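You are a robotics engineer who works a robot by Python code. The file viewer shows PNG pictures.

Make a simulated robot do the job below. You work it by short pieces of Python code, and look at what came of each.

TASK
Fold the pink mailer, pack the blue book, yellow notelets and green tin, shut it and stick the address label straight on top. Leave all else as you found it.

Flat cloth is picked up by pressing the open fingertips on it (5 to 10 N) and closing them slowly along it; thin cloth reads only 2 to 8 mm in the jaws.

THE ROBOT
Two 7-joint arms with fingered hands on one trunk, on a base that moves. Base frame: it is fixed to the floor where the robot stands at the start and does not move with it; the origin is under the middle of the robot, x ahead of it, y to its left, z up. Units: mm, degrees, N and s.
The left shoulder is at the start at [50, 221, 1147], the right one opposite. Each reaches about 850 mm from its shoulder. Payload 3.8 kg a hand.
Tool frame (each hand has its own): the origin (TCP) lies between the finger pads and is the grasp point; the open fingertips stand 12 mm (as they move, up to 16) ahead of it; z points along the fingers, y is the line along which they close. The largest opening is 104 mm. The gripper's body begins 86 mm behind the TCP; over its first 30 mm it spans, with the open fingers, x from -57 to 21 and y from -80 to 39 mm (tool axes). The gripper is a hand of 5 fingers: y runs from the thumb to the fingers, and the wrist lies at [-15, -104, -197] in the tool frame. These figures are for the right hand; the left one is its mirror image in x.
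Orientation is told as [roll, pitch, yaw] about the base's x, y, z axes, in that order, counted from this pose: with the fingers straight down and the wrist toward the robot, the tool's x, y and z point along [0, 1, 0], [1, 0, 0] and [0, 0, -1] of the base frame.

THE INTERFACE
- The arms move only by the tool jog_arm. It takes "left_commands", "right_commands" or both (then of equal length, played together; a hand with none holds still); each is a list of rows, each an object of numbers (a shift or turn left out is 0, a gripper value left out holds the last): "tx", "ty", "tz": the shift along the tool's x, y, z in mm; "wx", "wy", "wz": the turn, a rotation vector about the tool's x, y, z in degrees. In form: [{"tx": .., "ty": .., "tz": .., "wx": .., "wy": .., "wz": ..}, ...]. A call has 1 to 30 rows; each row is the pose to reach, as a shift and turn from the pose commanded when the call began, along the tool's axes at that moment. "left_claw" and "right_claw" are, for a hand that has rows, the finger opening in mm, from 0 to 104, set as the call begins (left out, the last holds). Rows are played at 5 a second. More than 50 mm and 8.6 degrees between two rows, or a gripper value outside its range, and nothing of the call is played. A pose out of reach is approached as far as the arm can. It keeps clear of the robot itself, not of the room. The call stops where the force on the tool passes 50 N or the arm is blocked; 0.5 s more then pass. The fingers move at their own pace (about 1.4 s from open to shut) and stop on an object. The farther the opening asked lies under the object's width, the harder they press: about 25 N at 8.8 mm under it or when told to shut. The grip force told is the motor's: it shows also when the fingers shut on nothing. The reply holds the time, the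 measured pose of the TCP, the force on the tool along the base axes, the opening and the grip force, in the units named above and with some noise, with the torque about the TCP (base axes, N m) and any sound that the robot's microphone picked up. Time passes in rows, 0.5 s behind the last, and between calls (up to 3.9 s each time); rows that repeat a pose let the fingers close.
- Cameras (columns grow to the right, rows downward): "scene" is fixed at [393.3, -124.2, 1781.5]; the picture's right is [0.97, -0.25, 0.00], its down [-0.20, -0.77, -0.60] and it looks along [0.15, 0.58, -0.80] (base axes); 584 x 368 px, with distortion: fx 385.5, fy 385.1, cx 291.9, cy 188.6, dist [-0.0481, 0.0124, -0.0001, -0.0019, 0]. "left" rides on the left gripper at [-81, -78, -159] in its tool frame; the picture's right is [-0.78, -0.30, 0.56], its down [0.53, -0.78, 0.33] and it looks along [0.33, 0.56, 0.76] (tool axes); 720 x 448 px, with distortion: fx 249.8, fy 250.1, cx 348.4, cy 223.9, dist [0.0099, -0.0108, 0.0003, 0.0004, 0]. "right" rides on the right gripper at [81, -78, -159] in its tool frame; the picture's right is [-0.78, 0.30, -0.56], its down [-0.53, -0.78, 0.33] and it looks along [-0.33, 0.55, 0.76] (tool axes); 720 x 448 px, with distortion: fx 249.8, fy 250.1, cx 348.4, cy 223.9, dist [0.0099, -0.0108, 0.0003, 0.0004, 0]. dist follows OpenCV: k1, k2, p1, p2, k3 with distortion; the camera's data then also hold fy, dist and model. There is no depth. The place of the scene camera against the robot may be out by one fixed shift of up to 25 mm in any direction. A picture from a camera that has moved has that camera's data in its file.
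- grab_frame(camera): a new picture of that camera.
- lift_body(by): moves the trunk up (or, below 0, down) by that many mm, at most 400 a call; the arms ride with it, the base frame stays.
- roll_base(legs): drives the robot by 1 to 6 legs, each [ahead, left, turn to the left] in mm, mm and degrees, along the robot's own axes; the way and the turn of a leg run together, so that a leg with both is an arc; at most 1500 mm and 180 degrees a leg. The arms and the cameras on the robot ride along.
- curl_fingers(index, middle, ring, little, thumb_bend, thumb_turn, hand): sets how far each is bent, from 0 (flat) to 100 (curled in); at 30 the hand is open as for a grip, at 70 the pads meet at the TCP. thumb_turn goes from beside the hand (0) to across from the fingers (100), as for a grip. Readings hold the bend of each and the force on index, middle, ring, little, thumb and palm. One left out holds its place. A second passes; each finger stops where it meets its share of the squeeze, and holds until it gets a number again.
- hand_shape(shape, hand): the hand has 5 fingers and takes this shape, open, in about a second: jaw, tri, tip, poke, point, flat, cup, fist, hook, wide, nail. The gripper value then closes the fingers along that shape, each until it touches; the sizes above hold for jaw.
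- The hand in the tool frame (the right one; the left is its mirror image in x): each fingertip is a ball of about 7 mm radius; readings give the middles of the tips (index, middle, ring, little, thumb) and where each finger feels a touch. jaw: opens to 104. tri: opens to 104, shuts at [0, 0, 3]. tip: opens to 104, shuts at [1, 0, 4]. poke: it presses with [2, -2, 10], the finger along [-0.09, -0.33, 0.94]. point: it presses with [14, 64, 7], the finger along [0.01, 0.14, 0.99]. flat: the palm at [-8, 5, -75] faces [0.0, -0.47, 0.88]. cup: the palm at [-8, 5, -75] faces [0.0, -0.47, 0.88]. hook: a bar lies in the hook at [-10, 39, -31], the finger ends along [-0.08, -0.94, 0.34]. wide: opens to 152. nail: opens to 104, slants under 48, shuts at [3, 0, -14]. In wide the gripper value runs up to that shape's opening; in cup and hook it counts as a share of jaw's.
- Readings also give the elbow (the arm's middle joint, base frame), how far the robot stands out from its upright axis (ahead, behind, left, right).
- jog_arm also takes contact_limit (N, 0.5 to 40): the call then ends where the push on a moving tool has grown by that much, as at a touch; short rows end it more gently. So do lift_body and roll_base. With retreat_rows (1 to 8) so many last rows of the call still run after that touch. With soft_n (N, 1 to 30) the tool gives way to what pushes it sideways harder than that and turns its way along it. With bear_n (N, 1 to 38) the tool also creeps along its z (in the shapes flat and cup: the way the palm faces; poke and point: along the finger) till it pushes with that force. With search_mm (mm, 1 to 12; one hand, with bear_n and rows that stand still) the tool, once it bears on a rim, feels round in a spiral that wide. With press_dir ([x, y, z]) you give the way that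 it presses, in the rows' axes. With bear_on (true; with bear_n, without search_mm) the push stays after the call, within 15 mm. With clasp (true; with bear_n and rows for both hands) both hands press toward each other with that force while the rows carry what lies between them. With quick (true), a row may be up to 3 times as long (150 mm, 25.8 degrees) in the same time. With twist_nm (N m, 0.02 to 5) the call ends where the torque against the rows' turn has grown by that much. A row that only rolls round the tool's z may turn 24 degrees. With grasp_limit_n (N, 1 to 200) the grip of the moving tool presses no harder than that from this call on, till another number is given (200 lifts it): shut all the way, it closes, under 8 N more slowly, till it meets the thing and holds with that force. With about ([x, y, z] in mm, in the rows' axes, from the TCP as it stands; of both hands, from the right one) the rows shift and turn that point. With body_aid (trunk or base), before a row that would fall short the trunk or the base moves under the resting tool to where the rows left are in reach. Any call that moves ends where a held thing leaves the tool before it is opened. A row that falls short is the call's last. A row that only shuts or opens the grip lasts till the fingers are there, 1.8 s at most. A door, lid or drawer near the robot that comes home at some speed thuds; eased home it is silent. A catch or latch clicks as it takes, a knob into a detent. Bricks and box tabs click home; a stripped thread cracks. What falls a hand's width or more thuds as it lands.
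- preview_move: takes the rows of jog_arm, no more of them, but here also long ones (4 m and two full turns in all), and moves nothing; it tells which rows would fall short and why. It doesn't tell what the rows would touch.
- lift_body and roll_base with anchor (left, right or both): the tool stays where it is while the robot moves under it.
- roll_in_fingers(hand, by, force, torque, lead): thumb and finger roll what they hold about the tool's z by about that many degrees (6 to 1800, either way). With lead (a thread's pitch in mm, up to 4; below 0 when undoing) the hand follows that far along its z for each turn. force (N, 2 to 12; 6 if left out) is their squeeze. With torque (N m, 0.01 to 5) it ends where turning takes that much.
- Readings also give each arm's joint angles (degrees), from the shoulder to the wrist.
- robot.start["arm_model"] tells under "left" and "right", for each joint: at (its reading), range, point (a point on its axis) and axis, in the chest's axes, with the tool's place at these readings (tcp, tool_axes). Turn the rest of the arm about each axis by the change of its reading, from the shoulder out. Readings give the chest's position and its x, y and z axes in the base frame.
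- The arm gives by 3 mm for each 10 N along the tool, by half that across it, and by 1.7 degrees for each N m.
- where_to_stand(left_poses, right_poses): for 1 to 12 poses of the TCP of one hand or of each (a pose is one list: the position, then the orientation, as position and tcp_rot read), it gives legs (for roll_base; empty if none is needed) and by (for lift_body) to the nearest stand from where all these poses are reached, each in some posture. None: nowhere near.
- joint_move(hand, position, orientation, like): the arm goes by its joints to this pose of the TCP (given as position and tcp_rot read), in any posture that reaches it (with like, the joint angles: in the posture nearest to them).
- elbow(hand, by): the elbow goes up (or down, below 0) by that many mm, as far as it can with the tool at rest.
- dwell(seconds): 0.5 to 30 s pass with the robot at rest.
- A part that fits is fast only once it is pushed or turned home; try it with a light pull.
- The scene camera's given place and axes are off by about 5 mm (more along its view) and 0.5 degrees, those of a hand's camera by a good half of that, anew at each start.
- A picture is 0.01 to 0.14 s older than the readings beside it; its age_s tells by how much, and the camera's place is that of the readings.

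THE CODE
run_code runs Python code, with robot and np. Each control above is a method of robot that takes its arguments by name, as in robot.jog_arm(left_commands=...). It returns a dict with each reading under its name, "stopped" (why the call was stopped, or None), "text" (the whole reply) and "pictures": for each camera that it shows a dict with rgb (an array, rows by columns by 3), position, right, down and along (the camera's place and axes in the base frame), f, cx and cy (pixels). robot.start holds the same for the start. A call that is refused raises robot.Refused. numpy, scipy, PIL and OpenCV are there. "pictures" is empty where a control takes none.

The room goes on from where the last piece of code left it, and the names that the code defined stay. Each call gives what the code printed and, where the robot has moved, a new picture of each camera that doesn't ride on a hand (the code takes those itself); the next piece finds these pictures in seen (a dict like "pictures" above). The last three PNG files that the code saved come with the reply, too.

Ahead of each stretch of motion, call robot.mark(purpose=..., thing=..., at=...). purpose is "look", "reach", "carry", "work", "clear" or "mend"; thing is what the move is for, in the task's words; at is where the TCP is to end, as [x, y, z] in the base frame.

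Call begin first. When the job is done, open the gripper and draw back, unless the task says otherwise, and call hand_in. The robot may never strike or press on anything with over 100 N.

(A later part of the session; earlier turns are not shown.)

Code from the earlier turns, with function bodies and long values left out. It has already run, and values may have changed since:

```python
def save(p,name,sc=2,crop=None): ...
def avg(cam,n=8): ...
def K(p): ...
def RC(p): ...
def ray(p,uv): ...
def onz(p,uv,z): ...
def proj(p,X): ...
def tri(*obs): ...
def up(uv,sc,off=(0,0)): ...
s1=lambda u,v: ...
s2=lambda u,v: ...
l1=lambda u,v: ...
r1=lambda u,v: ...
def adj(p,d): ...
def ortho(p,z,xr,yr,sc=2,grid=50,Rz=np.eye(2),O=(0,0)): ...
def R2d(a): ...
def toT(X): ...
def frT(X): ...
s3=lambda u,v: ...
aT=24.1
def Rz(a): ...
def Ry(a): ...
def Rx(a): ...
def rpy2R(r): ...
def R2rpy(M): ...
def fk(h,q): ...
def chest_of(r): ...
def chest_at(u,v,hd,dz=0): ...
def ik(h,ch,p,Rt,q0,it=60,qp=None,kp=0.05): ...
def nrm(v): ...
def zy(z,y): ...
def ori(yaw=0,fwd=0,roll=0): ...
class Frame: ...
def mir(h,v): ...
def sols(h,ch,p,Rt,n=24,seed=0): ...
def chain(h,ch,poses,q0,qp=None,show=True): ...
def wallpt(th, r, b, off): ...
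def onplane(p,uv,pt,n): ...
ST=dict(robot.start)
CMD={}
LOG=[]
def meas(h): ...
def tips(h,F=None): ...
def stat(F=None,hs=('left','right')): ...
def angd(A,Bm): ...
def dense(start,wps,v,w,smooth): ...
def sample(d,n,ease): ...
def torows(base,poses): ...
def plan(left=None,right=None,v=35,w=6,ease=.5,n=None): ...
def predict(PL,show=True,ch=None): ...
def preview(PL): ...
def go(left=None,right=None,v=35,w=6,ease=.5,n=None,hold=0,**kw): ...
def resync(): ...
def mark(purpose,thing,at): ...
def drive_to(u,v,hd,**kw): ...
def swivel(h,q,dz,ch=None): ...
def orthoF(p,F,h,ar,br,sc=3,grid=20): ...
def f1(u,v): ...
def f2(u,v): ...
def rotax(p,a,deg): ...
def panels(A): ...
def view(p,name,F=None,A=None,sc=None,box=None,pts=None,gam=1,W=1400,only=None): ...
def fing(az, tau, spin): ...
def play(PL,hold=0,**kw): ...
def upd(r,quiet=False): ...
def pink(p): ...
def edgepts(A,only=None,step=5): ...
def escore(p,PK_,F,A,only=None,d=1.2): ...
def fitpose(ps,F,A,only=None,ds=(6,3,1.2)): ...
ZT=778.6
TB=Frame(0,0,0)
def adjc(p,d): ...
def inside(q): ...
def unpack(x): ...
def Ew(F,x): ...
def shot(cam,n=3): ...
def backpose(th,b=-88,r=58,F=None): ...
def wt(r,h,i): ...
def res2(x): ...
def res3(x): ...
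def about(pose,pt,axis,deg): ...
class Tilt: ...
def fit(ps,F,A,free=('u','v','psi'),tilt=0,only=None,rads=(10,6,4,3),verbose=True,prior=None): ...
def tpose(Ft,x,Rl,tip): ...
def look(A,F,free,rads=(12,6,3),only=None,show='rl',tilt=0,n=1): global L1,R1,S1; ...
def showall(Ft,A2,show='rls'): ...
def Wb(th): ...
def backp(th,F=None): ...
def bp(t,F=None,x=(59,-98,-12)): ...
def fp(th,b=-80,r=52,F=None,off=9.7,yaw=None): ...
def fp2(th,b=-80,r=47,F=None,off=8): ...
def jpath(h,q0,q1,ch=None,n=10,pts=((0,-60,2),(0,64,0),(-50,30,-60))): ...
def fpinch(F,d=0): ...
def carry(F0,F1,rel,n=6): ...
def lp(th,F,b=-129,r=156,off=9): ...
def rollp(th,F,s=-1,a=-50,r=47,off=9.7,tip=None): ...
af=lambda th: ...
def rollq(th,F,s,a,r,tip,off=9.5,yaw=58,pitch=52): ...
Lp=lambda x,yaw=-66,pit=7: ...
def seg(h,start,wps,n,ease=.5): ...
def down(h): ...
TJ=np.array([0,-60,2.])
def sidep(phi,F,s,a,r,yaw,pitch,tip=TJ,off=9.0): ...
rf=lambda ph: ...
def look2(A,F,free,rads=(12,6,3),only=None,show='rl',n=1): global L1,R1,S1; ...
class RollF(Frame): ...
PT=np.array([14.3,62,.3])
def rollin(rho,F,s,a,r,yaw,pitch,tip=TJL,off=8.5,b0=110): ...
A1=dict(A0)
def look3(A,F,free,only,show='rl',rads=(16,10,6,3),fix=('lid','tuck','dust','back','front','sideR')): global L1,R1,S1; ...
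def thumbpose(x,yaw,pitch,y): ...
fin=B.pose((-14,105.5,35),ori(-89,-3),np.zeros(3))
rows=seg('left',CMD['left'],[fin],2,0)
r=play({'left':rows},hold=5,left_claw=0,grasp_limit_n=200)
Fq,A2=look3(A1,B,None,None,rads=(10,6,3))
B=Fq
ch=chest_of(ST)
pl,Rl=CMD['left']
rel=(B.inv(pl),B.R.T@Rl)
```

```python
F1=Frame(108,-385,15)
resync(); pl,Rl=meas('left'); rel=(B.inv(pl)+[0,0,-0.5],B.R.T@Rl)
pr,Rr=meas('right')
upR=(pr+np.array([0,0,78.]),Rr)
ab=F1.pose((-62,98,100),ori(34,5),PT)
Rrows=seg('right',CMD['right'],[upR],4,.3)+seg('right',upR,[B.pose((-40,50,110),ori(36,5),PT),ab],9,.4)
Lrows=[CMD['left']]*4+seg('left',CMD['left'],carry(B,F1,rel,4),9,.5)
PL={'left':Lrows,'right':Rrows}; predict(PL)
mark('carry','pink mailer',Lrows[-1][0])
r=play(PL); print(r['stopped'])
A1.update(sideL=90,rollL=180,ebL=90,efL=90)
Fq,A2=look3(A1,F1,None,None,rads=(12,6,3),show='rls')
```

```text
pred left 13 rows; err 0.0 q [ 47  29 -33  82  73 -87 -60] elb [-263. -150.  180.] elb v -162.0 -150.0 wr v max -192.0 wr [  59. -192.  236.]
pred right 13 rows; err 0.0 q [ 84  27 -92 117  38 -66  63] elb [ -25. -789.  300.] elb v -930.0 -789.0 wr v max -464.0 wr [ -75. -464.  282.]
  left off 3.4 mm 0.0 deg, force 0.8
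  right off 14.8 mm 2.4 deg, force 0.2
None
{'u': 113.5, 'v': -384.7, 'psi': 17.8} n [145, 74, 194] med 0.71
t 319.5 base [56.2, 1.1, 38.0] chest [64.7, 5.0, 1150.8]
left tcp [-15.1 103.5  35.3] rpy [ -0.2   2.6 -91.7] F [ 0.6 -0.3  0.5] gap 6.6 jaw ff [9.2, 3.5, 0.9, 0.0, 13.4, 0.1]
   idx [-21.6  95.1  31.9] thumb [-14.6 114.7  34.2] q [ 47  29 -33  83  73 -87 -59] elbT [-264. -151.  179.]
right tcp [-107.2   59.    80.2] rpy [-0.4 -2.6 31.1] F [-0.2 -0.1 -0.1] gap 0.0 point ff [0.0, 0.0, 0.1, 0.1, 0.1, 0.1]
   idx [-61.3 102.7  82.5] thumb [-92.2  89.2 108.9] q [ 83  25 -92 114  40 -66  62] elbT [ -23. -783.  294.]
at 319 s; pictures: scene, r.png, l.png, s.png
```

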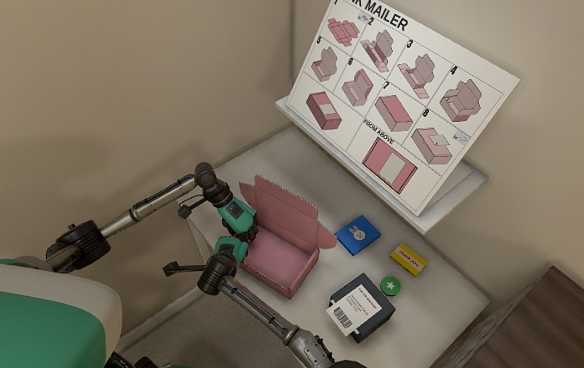

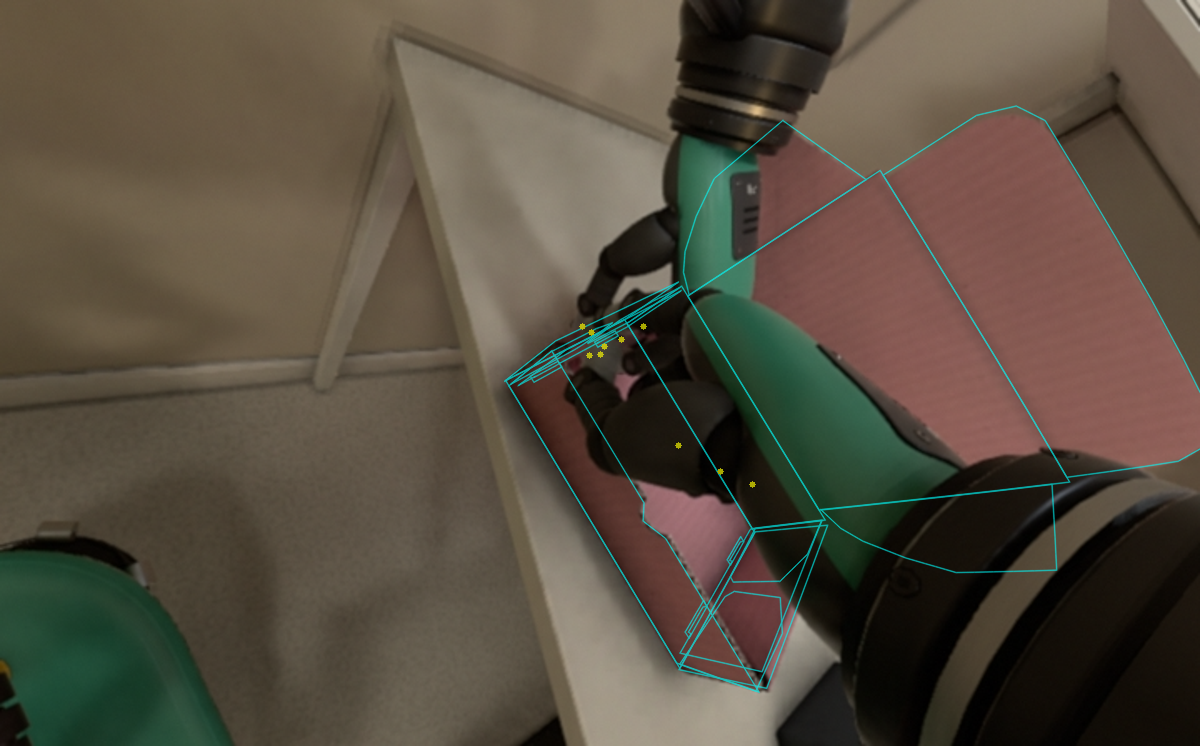

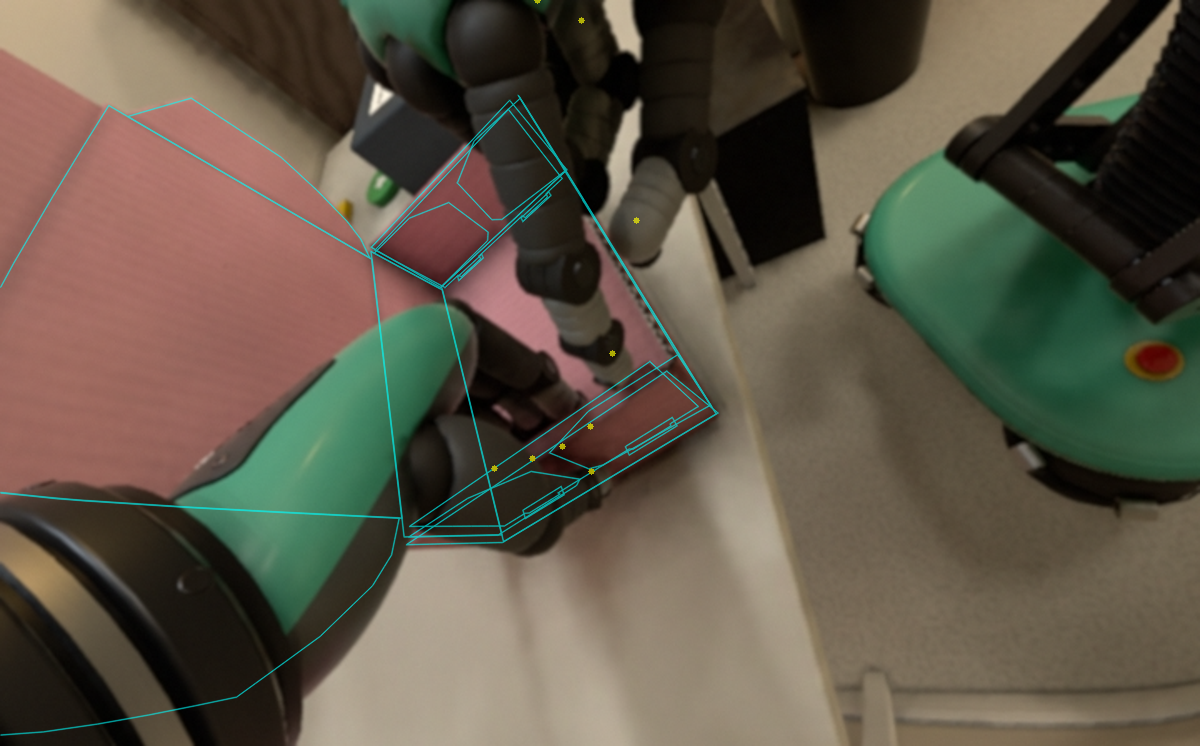

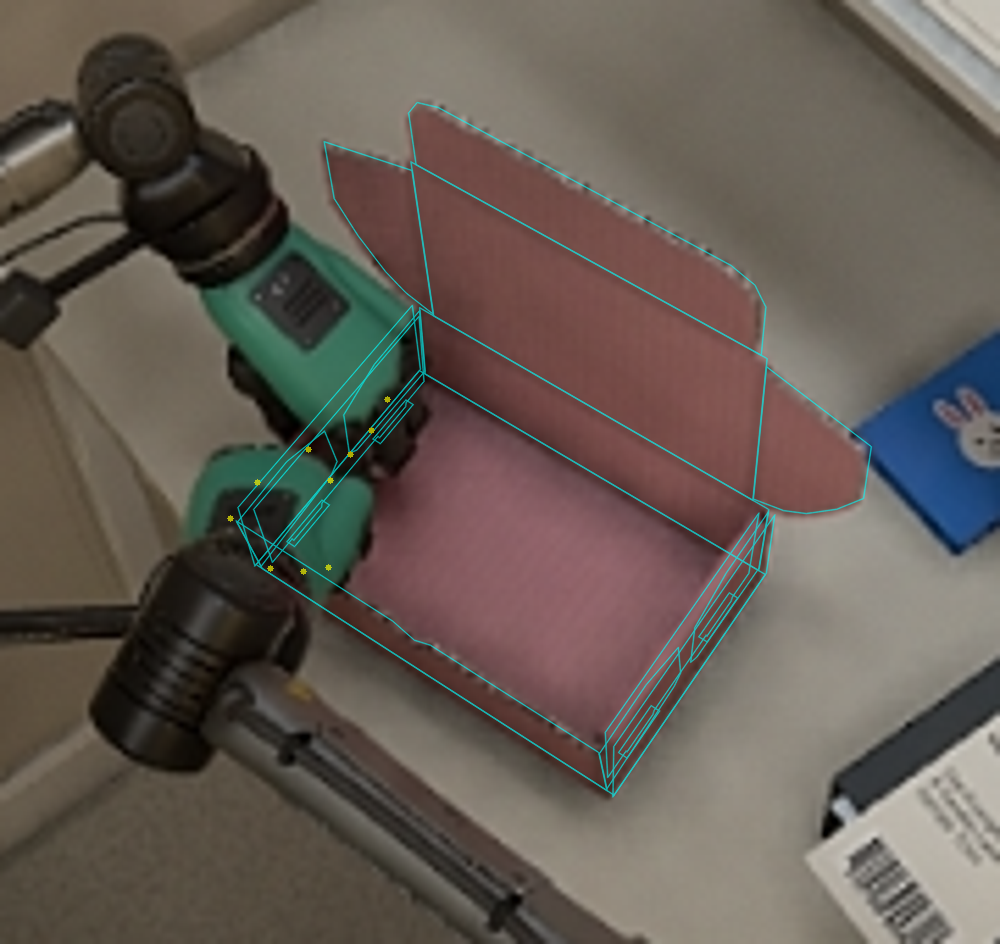

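```python
print([l for l in r['text'].split('\n') if 'reach' in l or 'short' in l or 'clear' in l])
B=Fq; resync()
pr,Rr=meas('right')
tp=np.array(ST['right_fingertips'][0])
tgt=(B.p([-56,105,76.5])-Rr@tp,Rr)
mark('work','pink mailer left inner wall',tgt[0])
r=play({'right':seg('right',CMD['right'],[tgt],2,0),'left':[CMD['left']]*2},left_claw=0,grasp_limit_n=6)
print(r['stopped'],tips('right',B)[0].round(1),ST['left_finger_gap'],ST['left_finger forces'])
r=play({'right':[CMD['right']]*6},bear_n=20,press_dir=down('right'),grasp_limit_n=200)
print(r['stopped'],tips('right',B)[0].round(1),ST['left_finger_gap'],ST['left_finger forces'])
stat(B)
```

```text
[]
None [-56.7 105.3  76.5] 10.0 [2.8, 0.9, 0.1, 0.1, 4.2, 0.0]
  > heard: click, click
None [-53.  109.8  71. ] 8.7 [1.6, 0.9, 0.4, 0.0, 4.7, 0.0]
t 322.0 base [56.1, 1.1, 38.0] chest [62.5, 3.0, 1154.0]
left tcp [-15.8 104.8  34.5] rpy [ -0.1   2.6 -91.7] F [2.3 2.3 0.1] gap 8.7 jaw ff [1.6, 0.9, 0.4, 0.0, 4.7, 0.0]
   idx [-22.3  96.4  31.1] thumb [-15.2 118.4  31.8] q [ 47  29 -33  83  73 -87 -60] elbT [-263. -152.  182.]
right tcp [-102.4   63.6   64.1] rpy [-0.  -5.1 31.6] F [-3.9 -2.3 16.9] gap 0.0 point ff [15.8, 0.0, 0.0, 0.0, 0.0, 0.0]
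   idx [-53.  109.8  71. ] thumb [-88.6  93.1  94.1] q [ 81  25 -94 112  34 -63  63] elbT [ -29. -783.  288.]
at 322 s; pictures: scene
```

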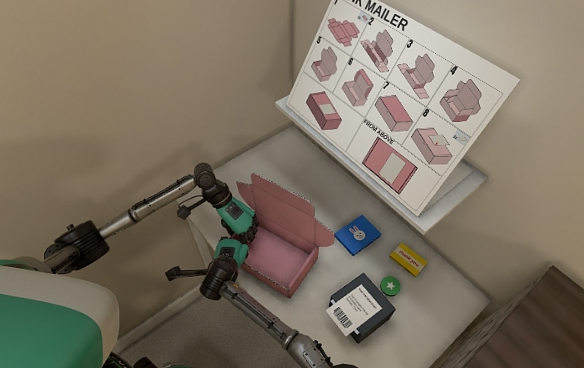

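```python
def lidax(al):
    t=np.radians(al); return np.array([-np.cos(t),0,np.sin(t)]),np.array([np.sin(t),0,np.cos(t)])
HL=np.array([72.,0,65.])
def flappose(F,s,al,th,gam,beta=40,l0=100,w0=30,back=0,H=None):
    H=HL if H is None else H
    l,n=lidax(al); t=np.radians(th); bh=np.array([0,s,0.]); w=bh*np.cos(t)-n*np.sin(t); m=n*np.cos(t)+bh*np.sin(t)
    be=np.radians(beta); g=np.radians(gam); z0=-(np.cos(be)*l+np.sin(be)*w)
    z=z0*np.cos(g)-m*np.sin(g); y=m*np.cos(g)+z0*np.sin(g); x=np.cross(y,z)
    return F.pose(H+97*bh+l0*l+w0*w-back*z,np.c_[x,y,z],np.zeros(3))
def tuckpt(al,th,r,off=8.5,b=0,H=None):
    H=HL if H is None else H
    l,n=lidax(al); t=np.radians(th); d=l*np.cos(t)-n*np.sin(t); m=n*np.cos(t)+l*np.sin(t)
    return H+137*l+r*d+off*m+np.array([0,b,0.])
Z=np.zeros(3)
for base in ((-285,-512,20),(-270,-490,20)):
    ch=chest_at(*base); print('BASE',base)
    seqR=[('wait',TB.pose((170,-630,130),ori(60,0),Z)),('overbook',TB.pose((330,-540,100),ori(85,0),Z)),('book',TB.pose((358,-478,12),ori(88,0),Z)),('mid',TB.pose((230,-620,125),ori(88,0),Z)),('mid2',TB.pose((90,-540,125),ori(95,0),Z)),('box',B.pose((3,0,15),ori(90,0),Z)),
      ('mid',TB.pose((200,-620,125),ori(50,0),Z)),('note',TB.pose((416,-625,12),ori(6,0),Z)),('mid',TB.pose((200,-620,125),ori(50,0),Z)),('box',B.pose((3,0,28),ori(90,0),Z)),('mid',TB.pose((200,-620,125),ori(70,0),Z)),('tin',TB.pose((318,-647,12),ori(70,0),Z)),('box',B.pose((3,0,40),ori(60,0),Z)),
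      ('f0',flappose(B,-1,90,0,-15)),('f45',flappose(B,-1,82,45,10)),('f93',flappose(B,-1,72,93,35)),('f50',flappose(B,-1,50,93,35)),('t0',B.pose(tuckpt(50,0,45),ori(15,10),TJ)),('t107',B.pose(tuckpt(26,107,35),ori(5,27),np.array([0,-30,3.])))]
    chain('right',ch,seqR,[60,40,-70,100,30,-50,40])
    seqL=[('pre',flappose(B,1,90,0,-15,back=60)),('f0',flappose(B,1,90,0,-15)),('f45',flappose(B,1,82,45,10)),('f93',flappose(B,1,72,93,35)),('f50',flappose(B,1,50,93,35))]
    chain('left',ch,seqL,ST['left_joint angles'])
```

```text
BASE (-285, -512, 20)
wait       [ 63 100 -65 135  90 -42  -5] err 0/0 elb [ -71. -980.  393.] wr [ 131. -728.  327.]
overbook   [ 70  55 -62  84 100 -65 -46] err 0/0 elb [  81. -854.  291.] wr [ 336. -645.  297.]
book       [ 68  38 -65  62  98 -61 -57] err 0/0 elb [ 104. -773.  255.] wr [ 369. -583.  209.]
mid        [ 61  82 -58 111 110 -60 -48] err 0/0 elb [  -1. -948.  340.] wr [ 241. -725.  322.]
mid2       [ 60  83 -60 138  96 -54 -26] err 0/0 elb [  -4. -950.  340.] wr [ 114. -643.  322.]
box        [ 60  42 -71 107  80 -58 -33] err 0/0 elb [  82. -798.  227.] wr [ 163. -479.  212.]
mid        [ 56  95 -58 133  78 -44  13] err 0/0 elb [ -46. -972.  378.] wr [ 144. -710.  322.]
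note       [ 58  55 -61  84  42 -56  49] err 0/0 elb [  64. -860.  258.] wr [ 314. -651.  209.]
mid        [ 55  95 -57 133  78 -44  13] err 0/0 elb [ -46. -972.  379.] wr [ 144. -710.  322.]
box        [ 59  41 -68 108  80 -60 -32] err 0/0 elb [  81. -798.  225.] wr [ 163. -479.  225.]
mid        [ 53  92 -54 125  99 -47 -22] err 0/0 elb [ -36. -968.  370.] wr [ 178. -723.  322.]
tin        [ 51  70 -57  89 101 -48 -46] err 0/0 elb [  24. -918.  288.] wr [ 296. -750.  209.]
box        [ 56  45 -69 120  53 -59  12] err 0/0 elb [  71. -816.  224.] wr [ 109. -489.  237.]
f0         [ 28  76 -35 136  28 -39  96] err 0/0 elb [ -13. -946.  294.] wr [ 112. -641.  281.]
f45        [ 23  57 -34 144  13 -77 118] err 14/14 elb [ -11. -899.  208.] wr [  50. -586.  289.]
f93        [ 41  51 -68 144  -9 -96 170] err 20/24 elb [  27. -856.  200.] wr [ -18. -533.  245.]
f50        [ -8  44 -48 140 -63 -69 172] err 0/14 elb [-136. -890.  145.] wr [ -77. -566.  145.]
t0         [  67   28  -58  132   31 -103   62] err 0/29 elb [ 107. -728.  243.] wr [  19. -451.  398.]
t107       [  54   34  -89  141  -18 -103   83] err 0/0 elb [  65. -767.  187.] wr [ -88. -479.  236.]
pre        [ 11  32   2 137  44 -70  47] err 0/0 elb [-322. -125.  122.] wr [ -63. -146.  325.]
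f0         [ 10  28  -7 133  34 -64  47] err 0/0 elb [-316. -148.  109.] wr [ -37. -177.  281.]
f45        [  4  13 -16 144  -1 -82  75] err 0/0 elb [-320. -228.   80.] wr [ -69. -260.  291.]
f93        [ -5  11 -32 144 -30 -77 120] err 6/8 elb [-363. -261.   80.] wr [ -92. -334.  252.]
f50        [-24  21 -33 138 -67 -45 156] err 0/2 elb [-458. -243.  119.] wr [-147. -348.  145.]
BASE (-270, -490, 20)
wait       [ 62 107 -66 138  95 -38 -11] err 0/0 elb [ -84. -963.  414.] wr [ 131. -728.  327.]
overbook   [ 68  61 -61  89 101 -64 -46] err 0/0 elb [  82. -855.  296.] wr [ 336. -645.  297.]
book       [ 66  43 -65  69  98 -60 -56] err 0/0 elb [ 110. -780.  256.] wr [ 369. -583.  209.]
mid        [ 59  88 -58 114 114 -58 -51] err 0/0 elb [  -7. -939.  357.] wr [ 241. -725.  322.]
mid2       [ 57  90 -59 141 100 -50 -30] err 0/0 elb [ -15. -943.  362.] wr [ 114. -643.  322.]
box        [ 56  46 -69 112  79 -58 -32] err 0/0 elb [  86. -799.  227.] wr [ 163. -479.  212.]
mid        [ 53 102 -57 135  82 -39  10] err 0/0 elb [ -57. -957.  405.] wr [ 144. -710.  322.]
note       [ 54  60 -58  89  42 -55  49] err 0/0 elb [  64. -859.  262.] wr [ 314. -651.  209.]
mid        [ 51 102 -56 135  82 -38  10] err 0/0 elb [ -56. -957.  407.] wr [ 144. -710.  322.]
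box        [ 54  45 -65 113  78 -61 -32] err 0/0 elb [  82. -798.  221.] wr [ 163. -479.  225.]
mid        [ 48  99 -51 128 105 -42 -28] err 0/0 elb [ -44. -954.  399.] wr [ 178. -723.  322.]
tin        [ 45  74 -54  93 104 -47 -48] err 0/0 elb [  23. -911.  297.] wr [ 296. -750.  209.]
box        [ 51  49 -65 125  51 -59  12] err 0/0 elb [  71. -816.  220.] wr [ 109. -489.  237.]
f0         [ 21  86 -31 140  23 -33 106] err 0/0 elb [ -12. -941.  339.] wr [ 112. -641.  281.]
f45        [ 16  58 -26 144  15 -74 115] err 35/35 elb [ -15. -887.  205.] wr [  72. -579.  284.]
f93        [ 39  52 -70 144 -13 -96 172] err 40/46 elb [  36. -841.  200.] wr [ -11. -516.  230.]
f50        [-24  40 -37 142 -69 -60 172] err 0/30 elb [-179. -879.  157.] wr [ -77. -566.  145.]
t0         [  64   30  -56  138   31 -106   62] err 0/52 elb [ 116. -720.  234.] wr [  19. -451.  398.]
t107       [  67   35 -102  144  -13 -108   94] err 4/10 elb [ 110. -738.  229.] wr [ -88. -475.  234.]
pre        [  8  30   1 142  41 -71  49] err 0/0 elb [-316. -113.  116.] wr [ -63. -146.  325.]
f0         [  7  27  -9 137  30 -65  49] err 0/0 elb [-312. -136.  104.] wr [ -37. -177.  281.]
f45        [  3  10 -21 144  -6 -83  75] err 13/13 elb [-306. -224.   77.] wr [ -56. -260.  289.]
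f93        [ 25  37 -59 144 -21 -96 154] err 12/19 elb [-266.  -86.  135.] wr [ -87. -338.  249.]
f50        [  4  43 -63 138 -63 -75 172] err 0/7 elb [-358.  -94.  137.] wr [-147. -347.  145.]
at 322 s; pictures: none, as the robot has not moved
```

```python
resync()
pl,Rl=meas('left'); pr,Rr=meas('right')
l1=(pl+[0,0,2.],Rl); l2=(pl+[0,0,66.],Rl); l3=B.pose((-70,115,135),ori(-50,20,0),Z); l4=B.pose((-135,125,165),ori(0,35,-20),Z)
r1=(pr+[0,0,22.],Rr); r2=B.pose((-130,-20,110),ori(33,4),Z); r3=TB.pose((-15,-540,125),ori(50,0),Z); r4=TB.pose((0,-665,125),ori(58,0),Z)
Lrows=[l1]*3+seg('left',l1,[l2,l3,l4],17,.4)
Rrows=seg('right',CMD['right'],[r1,r2,r3,r4],20,.4)
PL={'left':Lrows,'right':Rrows}; out=predict(PL)
for h in out:
    Q,E,W=out[h]; print(h,'maxdq',np.abs(np.diff(Q,axis=0)).max(0).round())
x0,y0,a0=ST['robot x, y, heading']; b0=toT([x0,y0]); print(b0,a0-aT)
def after(P,base):
    d=R2d(base[2]-(a0-aT))@(np.array(P[:2])-b0[:2]); return np.r_[np.array(base[:2])+d,P[2]].round()
for h in out:
    Q,E,W=out[h]; print(h,'elb',after(E[-1],(-282,-495,20)),'wr',after(W[-1],(-282,-495,20)),'tcp',after(TB.inv(PL[h][-1][0]),(-282,-495,20)))
```

```text
pred left 20 rows; err 45.8 q [-18 -23   5 144  29 -52 -28] elb [-480. -450.  115.] elb v -450.0 -119.0 wr v max -182.0 wr [-225. -269.  218.]
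pred right 20 rows; err 0.0 q [ 89  93 -91 139  80 -46   4] elb [ -227. -1030.   367.] elb v -1030.0 -783.0 wr v max -457.0 wr [ -43. -762.  322.]
left maxdq [ 7. 24.  4.  6.  8.  7. 18.]
right maxdq [1. 5. 1. 3. 4. 3. 6.]
[-408.7 -542.8] 13.899999999999999
left elb [-363. -411.  115.] wr [-128. -204.  218.] tcp [  46. -223.  165.]
right elb [ -50. -961.  367.] wr [ 105. -674.  322.] tcp [ 137. -573.  125.]
at 322 s; pictures: none, as the robot has not moved
```

```python
l3=B.pose((-65,125,118),ori(-58,22,0),Z); l4=TB.pose((-85,-275,105),ori(-5,55,0),Z)
r3=TB.pose((-15,-540,122),ori(50,0),Z); r4=TB.pose((-10,-645,122),ori(52,0),Z)
Lrows=[l1]*3+seg('left',l1,[l2,l3,l4],17,.4)
Rrows=seg('right',CMD['right'],[r1,r2,r3,r4],20,.4)
PL={'left':Lrows,'right':Rrows}; out=predict(PL)
for h in out:
    Q,E,W=out[h]; print(h,'maxdq',np.abs(np.diff(Q,axis=0)).max(0).round(),'elb',after(E[-1],(-282,-495,20)),'wr',after(W[-1],(-282,-495,20)),'tcp',after(TB.inv(PL[h][-1][0]),(-282,-495,20)))
print(preview(PL))
```

```text
pred left 20 rows; err 0.0 q [-41   7   9 139 106 -20 -94] elb [-620. -330.  159.] elb v -330.0 -121.0 wr v max -163.0 wr [-304. -241.  133.]
pred right 20 rows; err 0.0 q [ 88  90 -92 143  68 -48  21] elb [ -213. -1026.   364.] elb v -1026.0 -783.0 wr v max -457.0 wr [ -62. -737.  319.]
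left maxdq [11. 10.  6.  6. 17. 10. 23.] elb [-515. -306.  159.] wr [-210. -183.  133.] tcp [  11. -194.  105.]
right maxdq [1. 4. 1. 3. 2. 2. 4.] elb [ -37. -955.  364.] wr [  83. -651.  319.] tcp [ 125. -554.  122.]
preview: ['every row is in reach']
True
at 322 s; pictures: scene
```

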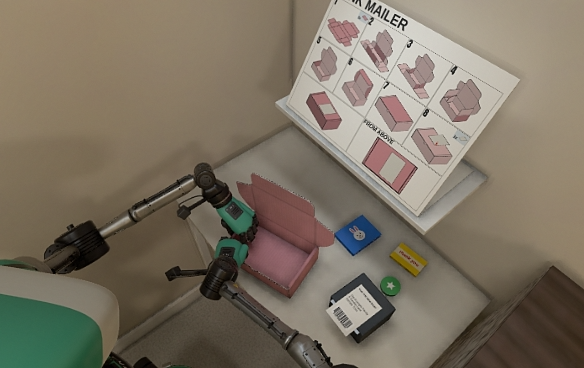

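```python
l4=TB.pose((-70,-305,120),ori(5,42,-32),Z)
Lrows=[l1]*3+seg('left',l1,[l2,l3,l4],17,.4)
PL={'left':Lrows,'right':Rrows}; out=predict(PL)
Q,E,W=out['left']; print('maxdq',np.abs(np.diff(Q,axis=0)).max(0).round(),'elb',after(E[-1],(-282,-495,20)),'wr',after(W[-1],(-282,-495,20)),'tcp',after(TB.inv(PL['left'][-1][0]),(-282,-495,20)))
if E[:,1].max()<-112 and after(W[-1],(-282,-495,20))[1]<-95 and Q[:,3].max()<143.9:
    mark('clear','pink mailer',l4[0])
    r=play(PL,left_claw=44,grasp_limit_n=200); print(r['stopped'])
    Fq,A2=look3(A1,B,None,None,rads=(12,6,3),show='rls')
```

```text
pred left 20 rows; err 0.0 q [-31  17  12 138  84 -33 -38] elb [-586. -266.  136.] elb v -266.0 -121.0 wr v max -163.0 wr [-264. -204.  169.]
pred right 20 rows; err 0.0 q [ 88  90 -92 143  68 -48  21] elb [ -213. -1026.   364.] elb v -1026.0 -783.0 wr v max -457.0 wr [ -62. -737.  319.]
maxdq [8. 4. 5. 5. 3. 6. 4.] elb [-487. -238.  136.] wr [-174. -143.  169.] tcp [  30. -223.  120.]
Traceback (most recent call last):
  File "code155", line 5, in <module>
    if E[:,1].max()<-112 and after(W[-1],(-282,-495,20))[1]<-95 and Q[:,3].max()<143.9:
                                                                    ~^^^^^
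TypeError: list indices must be integers or slices, not tuple
at 322 s; pictures: none, as the robot has not moved
```

```python
mark('clear','pink mailer',l4[0])
r=play(PL,left_claw=44,grasp_limit_n=200); print(r['stopped'])
Fq,A2=look3(A1,B,None,None,rads=(12,6,3),show='rls')
```

```text
left off 2.3 mm 0.5 deg, force 0.6
  right off 3.3 mm 2.9 deg, force 0.6
None
{'u': 110.1, 'v': -381.8, 'psi': 17.3} n [158, 212, 223] med 0.77
t 326.5 base [56.1, 1.1, 38.0] chest [63.7, 4.2, 1153.3]
left tcp [-147.8  125.5  118.8] rpy [-31.4 -41.8 -12.9] F [ 0.5 -0.2  0.3] gap 44.1 jaw ff [0.1, 0.1, 0.1, 0.0, 0.0, 0.0]
   idx [-128.6  113.6  138.3] thumb [-168.1  128.8   97.5] q [-30  17  13 139  82 -34 -37] elbT [-584. -269.  132.]
right tcp [-192.4 -214.6  125.1] rpy [-0.8  2.7 34.2] F [-0.1  0.5  0.4] gap 0.0 point ff [0.0, 0.0, 0.1, 0.2, 0.0, 0.1]
   idx [-148.2 -167.3  122.1] thumb [-177.1 -182.1  150.9] q [ 87  88 -88 144  69 -52  23] elbT [ -203. -1022.   361.]
at 327 s; pictures: scene, r.png, l.png, s.png
```

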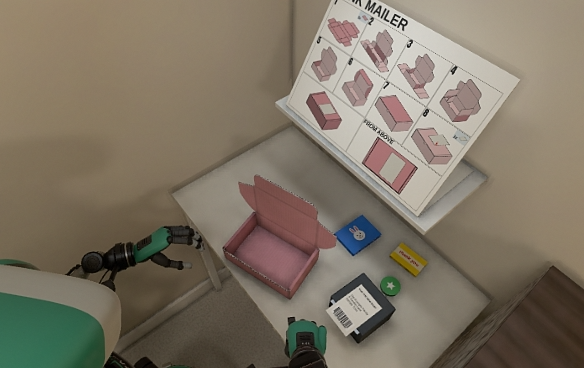

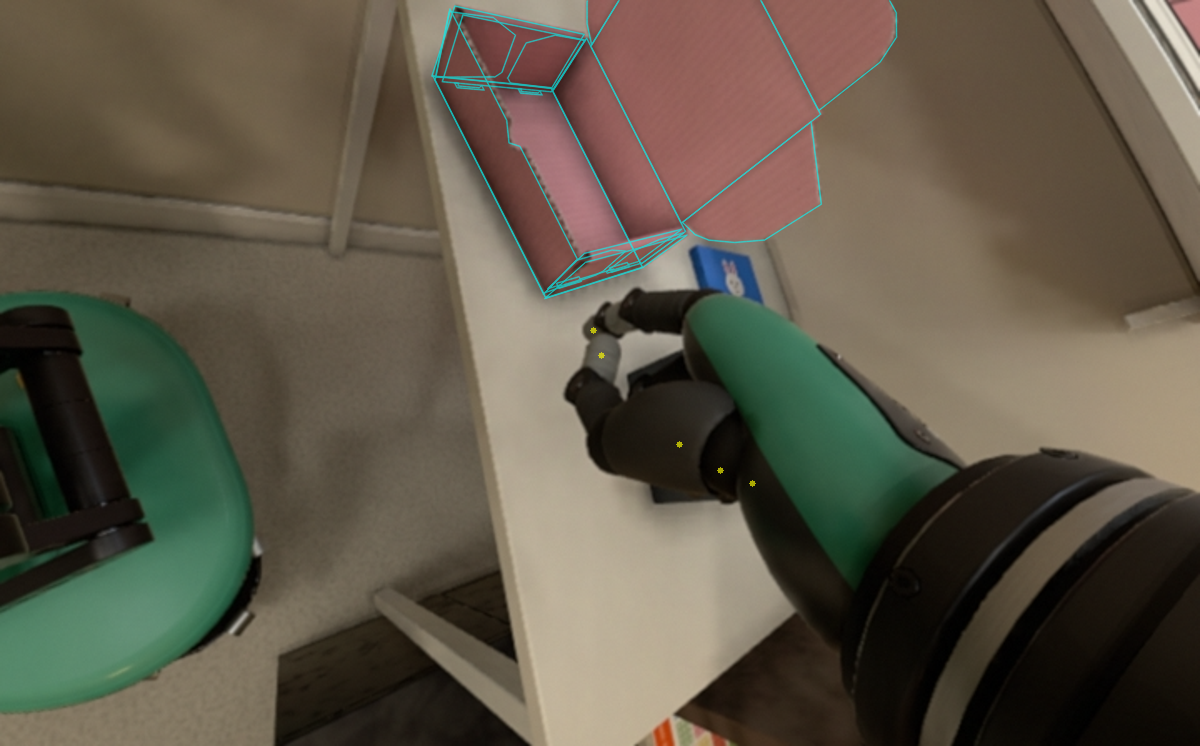

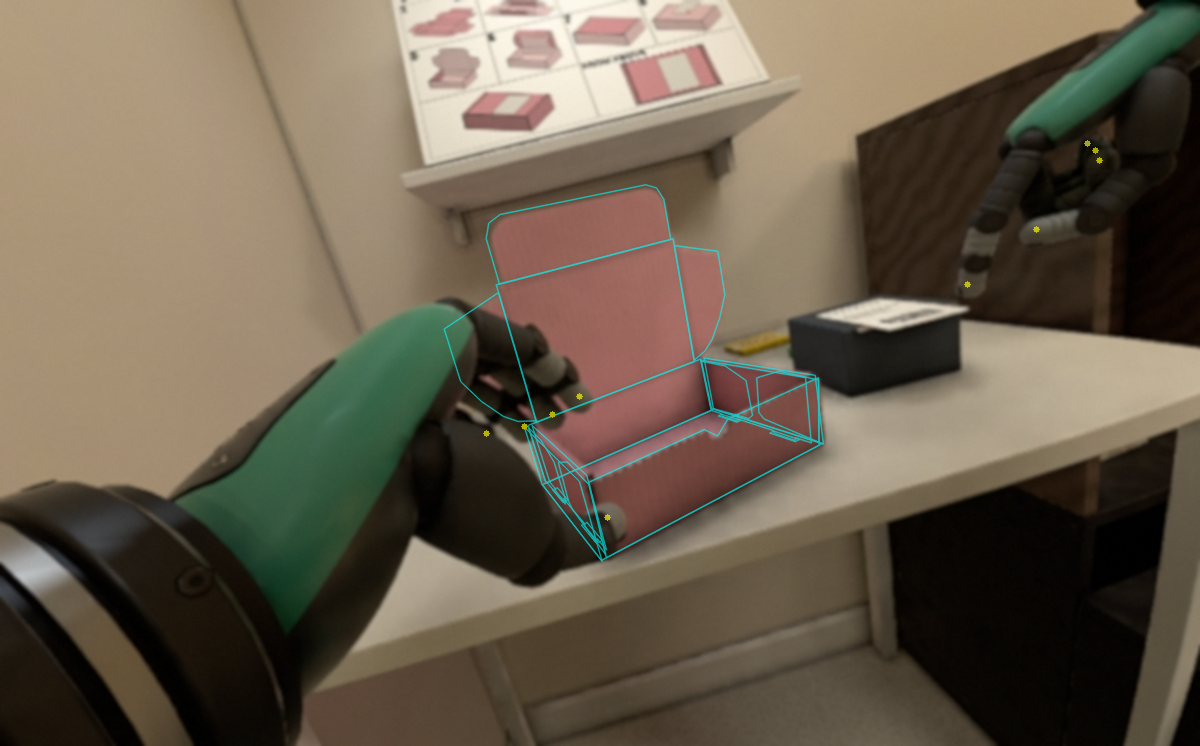

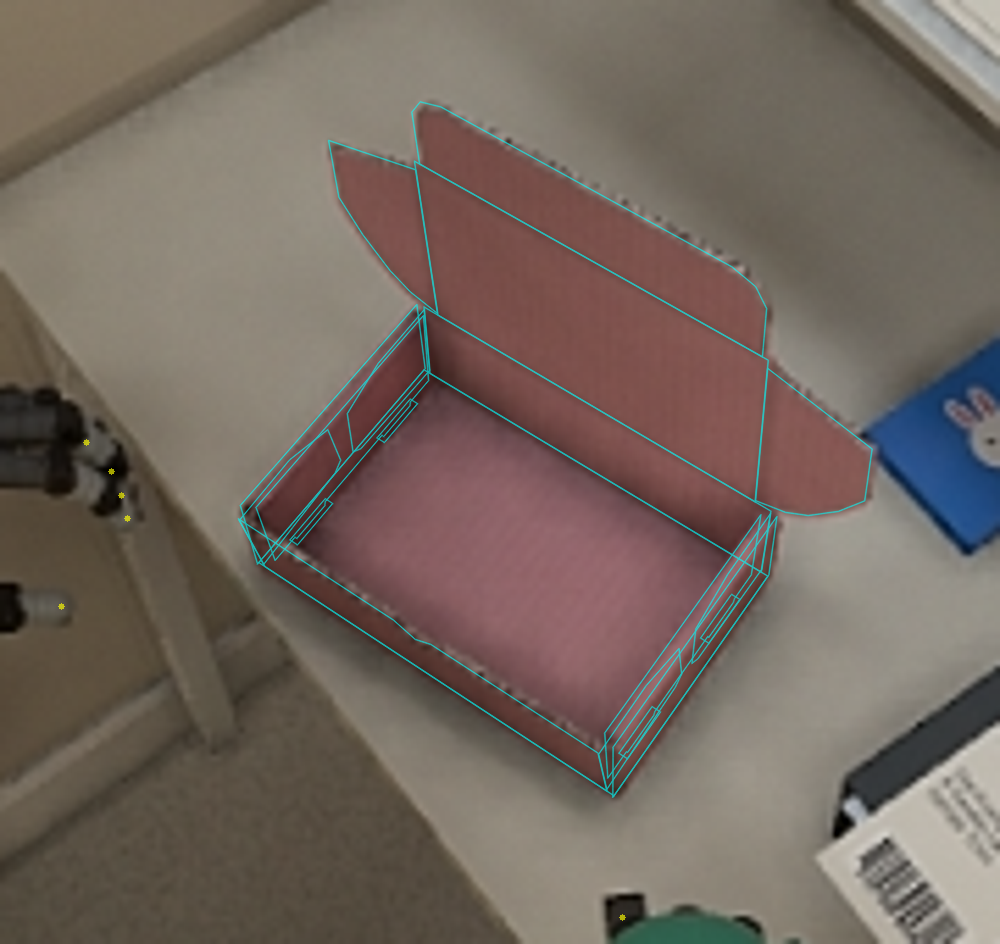

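```python
B=Fq
S1=shot('scene',6); R1=shot('right',4); L1=shot('left',4)
view(S1,'s.png',box=(315,200,445,350),W=1000)
view(L1,'l.png',box=(400,0,720,260),W=1280,gam=.7)
view(R1,'r.png',box=(340,100,520,330),W=900,gam=.8)
```

```text
at 327 s; pictures: s.png, l.png, r.png
```

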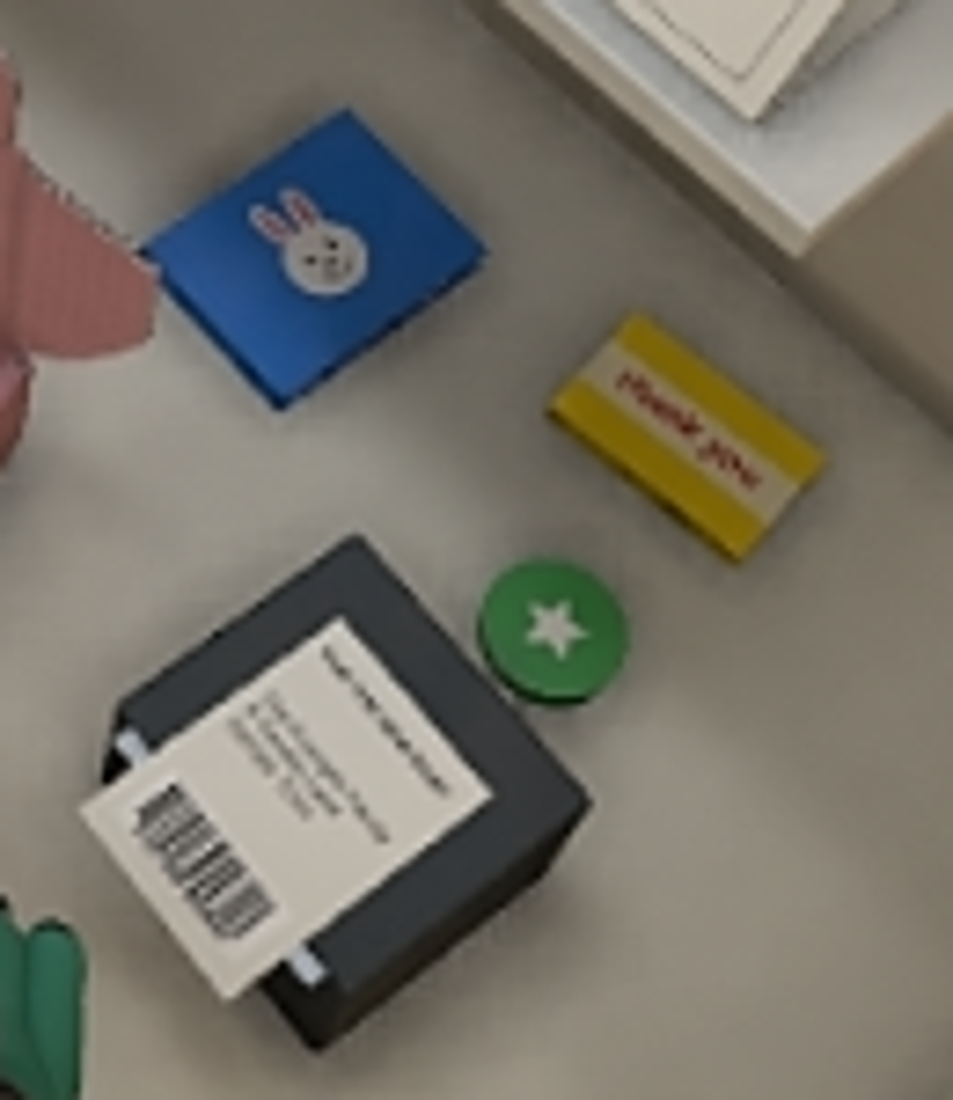

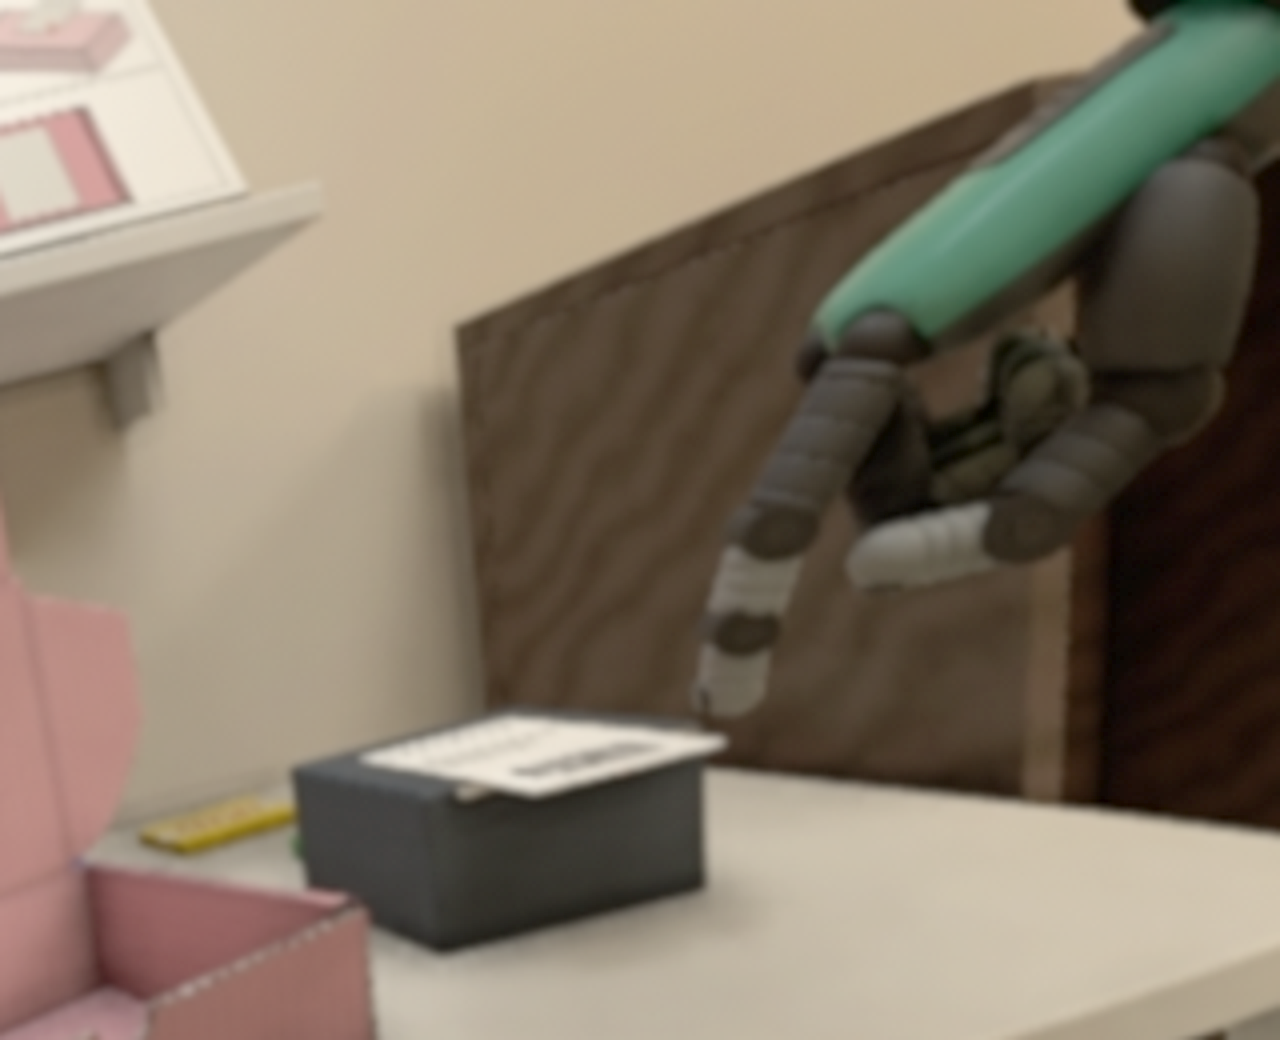

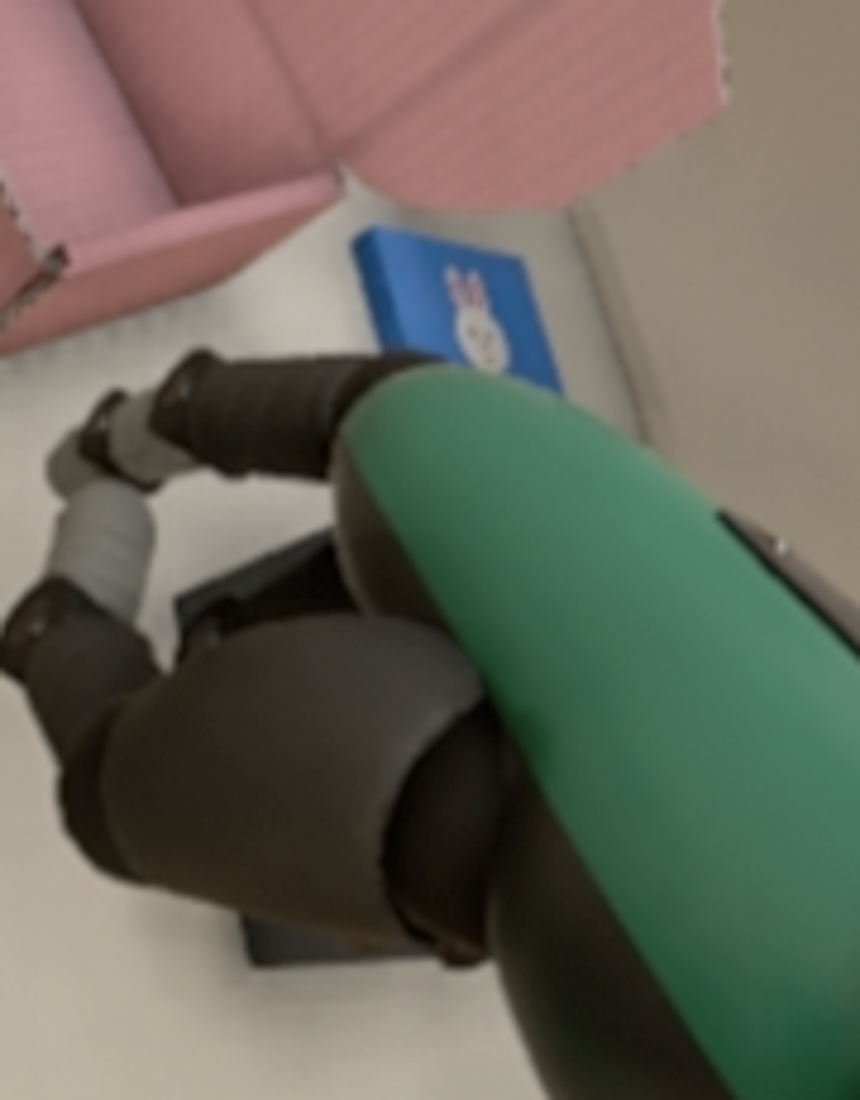

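```python
sS=lambda x,y:(315+(x+.5)/(1100/150)-.5,200+(y+.5)/(1100/150)-.5)
sL=lambda x,y:(400+(x+.5)/4-.5,(y+.5)/4-.5)
sR=lambda x,y:(340+(x+.5)/(1100/230)-.5,100+(y+.5)/(1100/230)-.5)
def T3(*o):
    X,e=tri(*o); return TB.inv(X).round(1),e
print('printer top FL..',T3((S1,sS(358,533)),(L1,sL(292,768))),T3((S1,sS(118,705)),(L1,sL(438,803))),T3((S1,sS(318,1052)),(L1,sL(705,885))))
print('label',T3((S1,sS(82,810)),(L1,sL(535,796))),T3((S1,sS(230,999)),(L1,sL(728,740))),T3((S1,sS(341,616)),(L1,sL(358,759))),T3((S1,sS(495,796)),(L1,sL(510,716))))
print('cab',T3((S1,(553,265)),(L1,sL(456,327))))
X,_=tri((S1,(553,265)),(L1,sL(456,327))); print(TB.inv(onz(L1,sL(1035,80),X[2])).round(), TB.inv(onz(S1,(441,367),X[2])).round())
print('book tri',T3((S1,sS(347,107)),(R1,sR(522,258))),T3((S1,sS(142,247)),(R1,sR(376,227))))
for nm,hh,pts_ in (('book',13,[(142,247),(347,107),(487,250),(283,398)]),('note',11,[(548,403),(636,312),(826,458),(741,553)]),('tin',12,[(555,627),(483,620),(628,635),(550,558),(560,696)])):
    print(nm,[TB.inv(onz(S1,sS(*q),ZT+hh))[:2].round(1).tolist() for q in pts_])
print('note tri',T3((S1,sS(548,403)),(L1,sL(185,840))),T3((S1,sS(636,312)),(L1,sL(140,834))))
print('book bottom',TB.inv(onz(R1,sR(352,246),ZT)).round(1),TB.inv(onz(S1,sS(281,413),ZT)).round(1),TB.inv(onz(S1,sS(486,262),ZT)).round(1))
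print('shelf',T3((S1,sS(800,258)),(L1,sL(322,210))))
```

```text
printer top FL.. (array([ 253.5, -594.1,   71.2]), [0.9, 0.9]) (array([ 144.1, -588.6,   69.4]), [2.7, 2.7]) (array([ 1.395e+02, -7.055e+02,  7.000e-01]), [0.4, 0.4])
label (array([ 111.7, -606.5,   71.2]), [0.2, 0.2]) (array([ 107.3, -682.7,   73.5]), [0.1, 0.1]) (array([ 226.2, -612.6,   73.5]), [0.5, 0.5]) (array([ 221.6, -690.1,   74.9]), [0.4, 0.4])
cab (array([ 474. , -879.1,  287.7]), [1.1, 1.1])
[ 149. -877.  288.] [ 138. -853.  288.]
book tri (array([ 411.6, -440. ,   12.6]), [1.9, 1.9]) (array([ 298. , -438.7,   16.6]), [0.7, 0.7])
book [[299.9, -438.1], [411.7, -442.1], [407.5, -526.1], [297.2, -522.1]]
note [[377.3, -587.9], [434.5, -582.6], [444.1, -672.0], [388.1, -677.1]]
tin [[310.9, -652.9], [292.0, -634.1], [329.7, -672.2], [329.7, -632.9], [292.7, -672.3]]
note tri (array([ 376.9, -588.4,   11.2]), [0.5, 0.5]) (array([ 436. , -582.8,    7. ]), [1.3, 1.3])
book bottom [ 302.4 -436.7    0. ] [ 298.1 -522.6    0. ] [ 410.5 -526.1    0. ]
shelf (array([ 289.9, -669.2,  332.7]), [0.7, 0.7])
at 327 s; pictures: none, as the robot has not moved
```

```python
mark('reach','blue book',TB.p([125,-554,122]))
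r=drive_to(-282,-495,20); print(r['stopped'],[l for l in r['text'].split('\n') if 'bump' in l or 'slow' in l])
r=upd(robot.hand_shape(shape='jaw',hand='right')); resync()
x0,y0,a0=ST['robot x, y, heading']; print(toT([x0,y0]),a0-aT)
Fq,A2=look3(A1,B,None,None,rads=(12,6,3),show='rl')
stat(TB)
for c,p_ in (('R',R1),('L',L1),('S',S1)):
    F_,_,_=fit([p_],B,A1,('u','v','psi'),rads=(10,6,3),only=('lid','tuck','dust','back','front','side'))
```

```text
leg [134.  16.] 6.1
None []
[-283.6 -487.4] 20.1
{'u': 110.6, 'v': -383.2, 'psi': 17.5} n [153, 221, 165] med 0.76
t 329.1 base [147.6, 102.8, 44.2] chest [154.7, 105.8, 1152.2]
left tcp [-28.8 184.3 118.9] rpy [-31.8 -41.7  -6.1] F [ 0.2 -0.6  0.7] gap 44.1 jaw ff [0.0, 0.0, 0.0, 0.0, 0.1, 0.0]
   idx [ -8.4 174.8 138.4] thumb [-49.5 185.2  97.7] q [-31  16  12 139  82 -34 -36] elbT [-487. -234.  134.]
right tcp [ -36.  -158.8  124.4] rpy [-0.7  2.4 40.3] F [ 0.6  0.  -0.7] gap 95.7 jaw ff [0.0, 0.1, 0.1, 0.0, 0.1, 0.1]
   idx [   5.7 -116.5  118.8] thumb [ -79.6 -195.1  123.2] q [ 87  88 -88 143  69 -52  22] elbT [ -28. -942.  359.]
t 329.1 base [147.6, 102.8, 44.2] chest [154.7, 105.8, 1152.2]
left tcp [  27.7 -216.   118.9] rpy [-31.8 -41.7  11.4] F [ 0.3 -0.5  0.7] gap 44.1 jaw ff [0.0, 0.0, 0.0, 0.0, 0.1, 0.0]
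   idx [  50.  -219.   138.4] thumb [   7.8 -221.4   97.7] q [-31  16  12 139  82 -34 -36] elbT [-487. -234.  134.]
right tcp [ 124.  -545.5  124.4] rpy [-0.7  2.4 57.8] F [ 0.5  0.2 -0.7] gap 95.7 jaw ff [0.0, 0.1, 0.1, 0.0, 0.1, 0.1]
   idx [ 151.1 -492.6  118.8] thumb [  93.4 -593.2  123.2] q [ 87  88 -88 143  69 -52  22] elbT [ -28. -942.  359.]
{'u': 110.7, 'v': -382.2, 'psi': 17.5} n [171] med 0.43
{'u': 110.3, 'v': -385.2, 'psi': 18.1} n [261] med 1.08
{'u': 110.5, 'v': -383.3, 'psi': 17.4} n [201] med 0.23
at 329 s; pictures: scene, r.png, l.png
```

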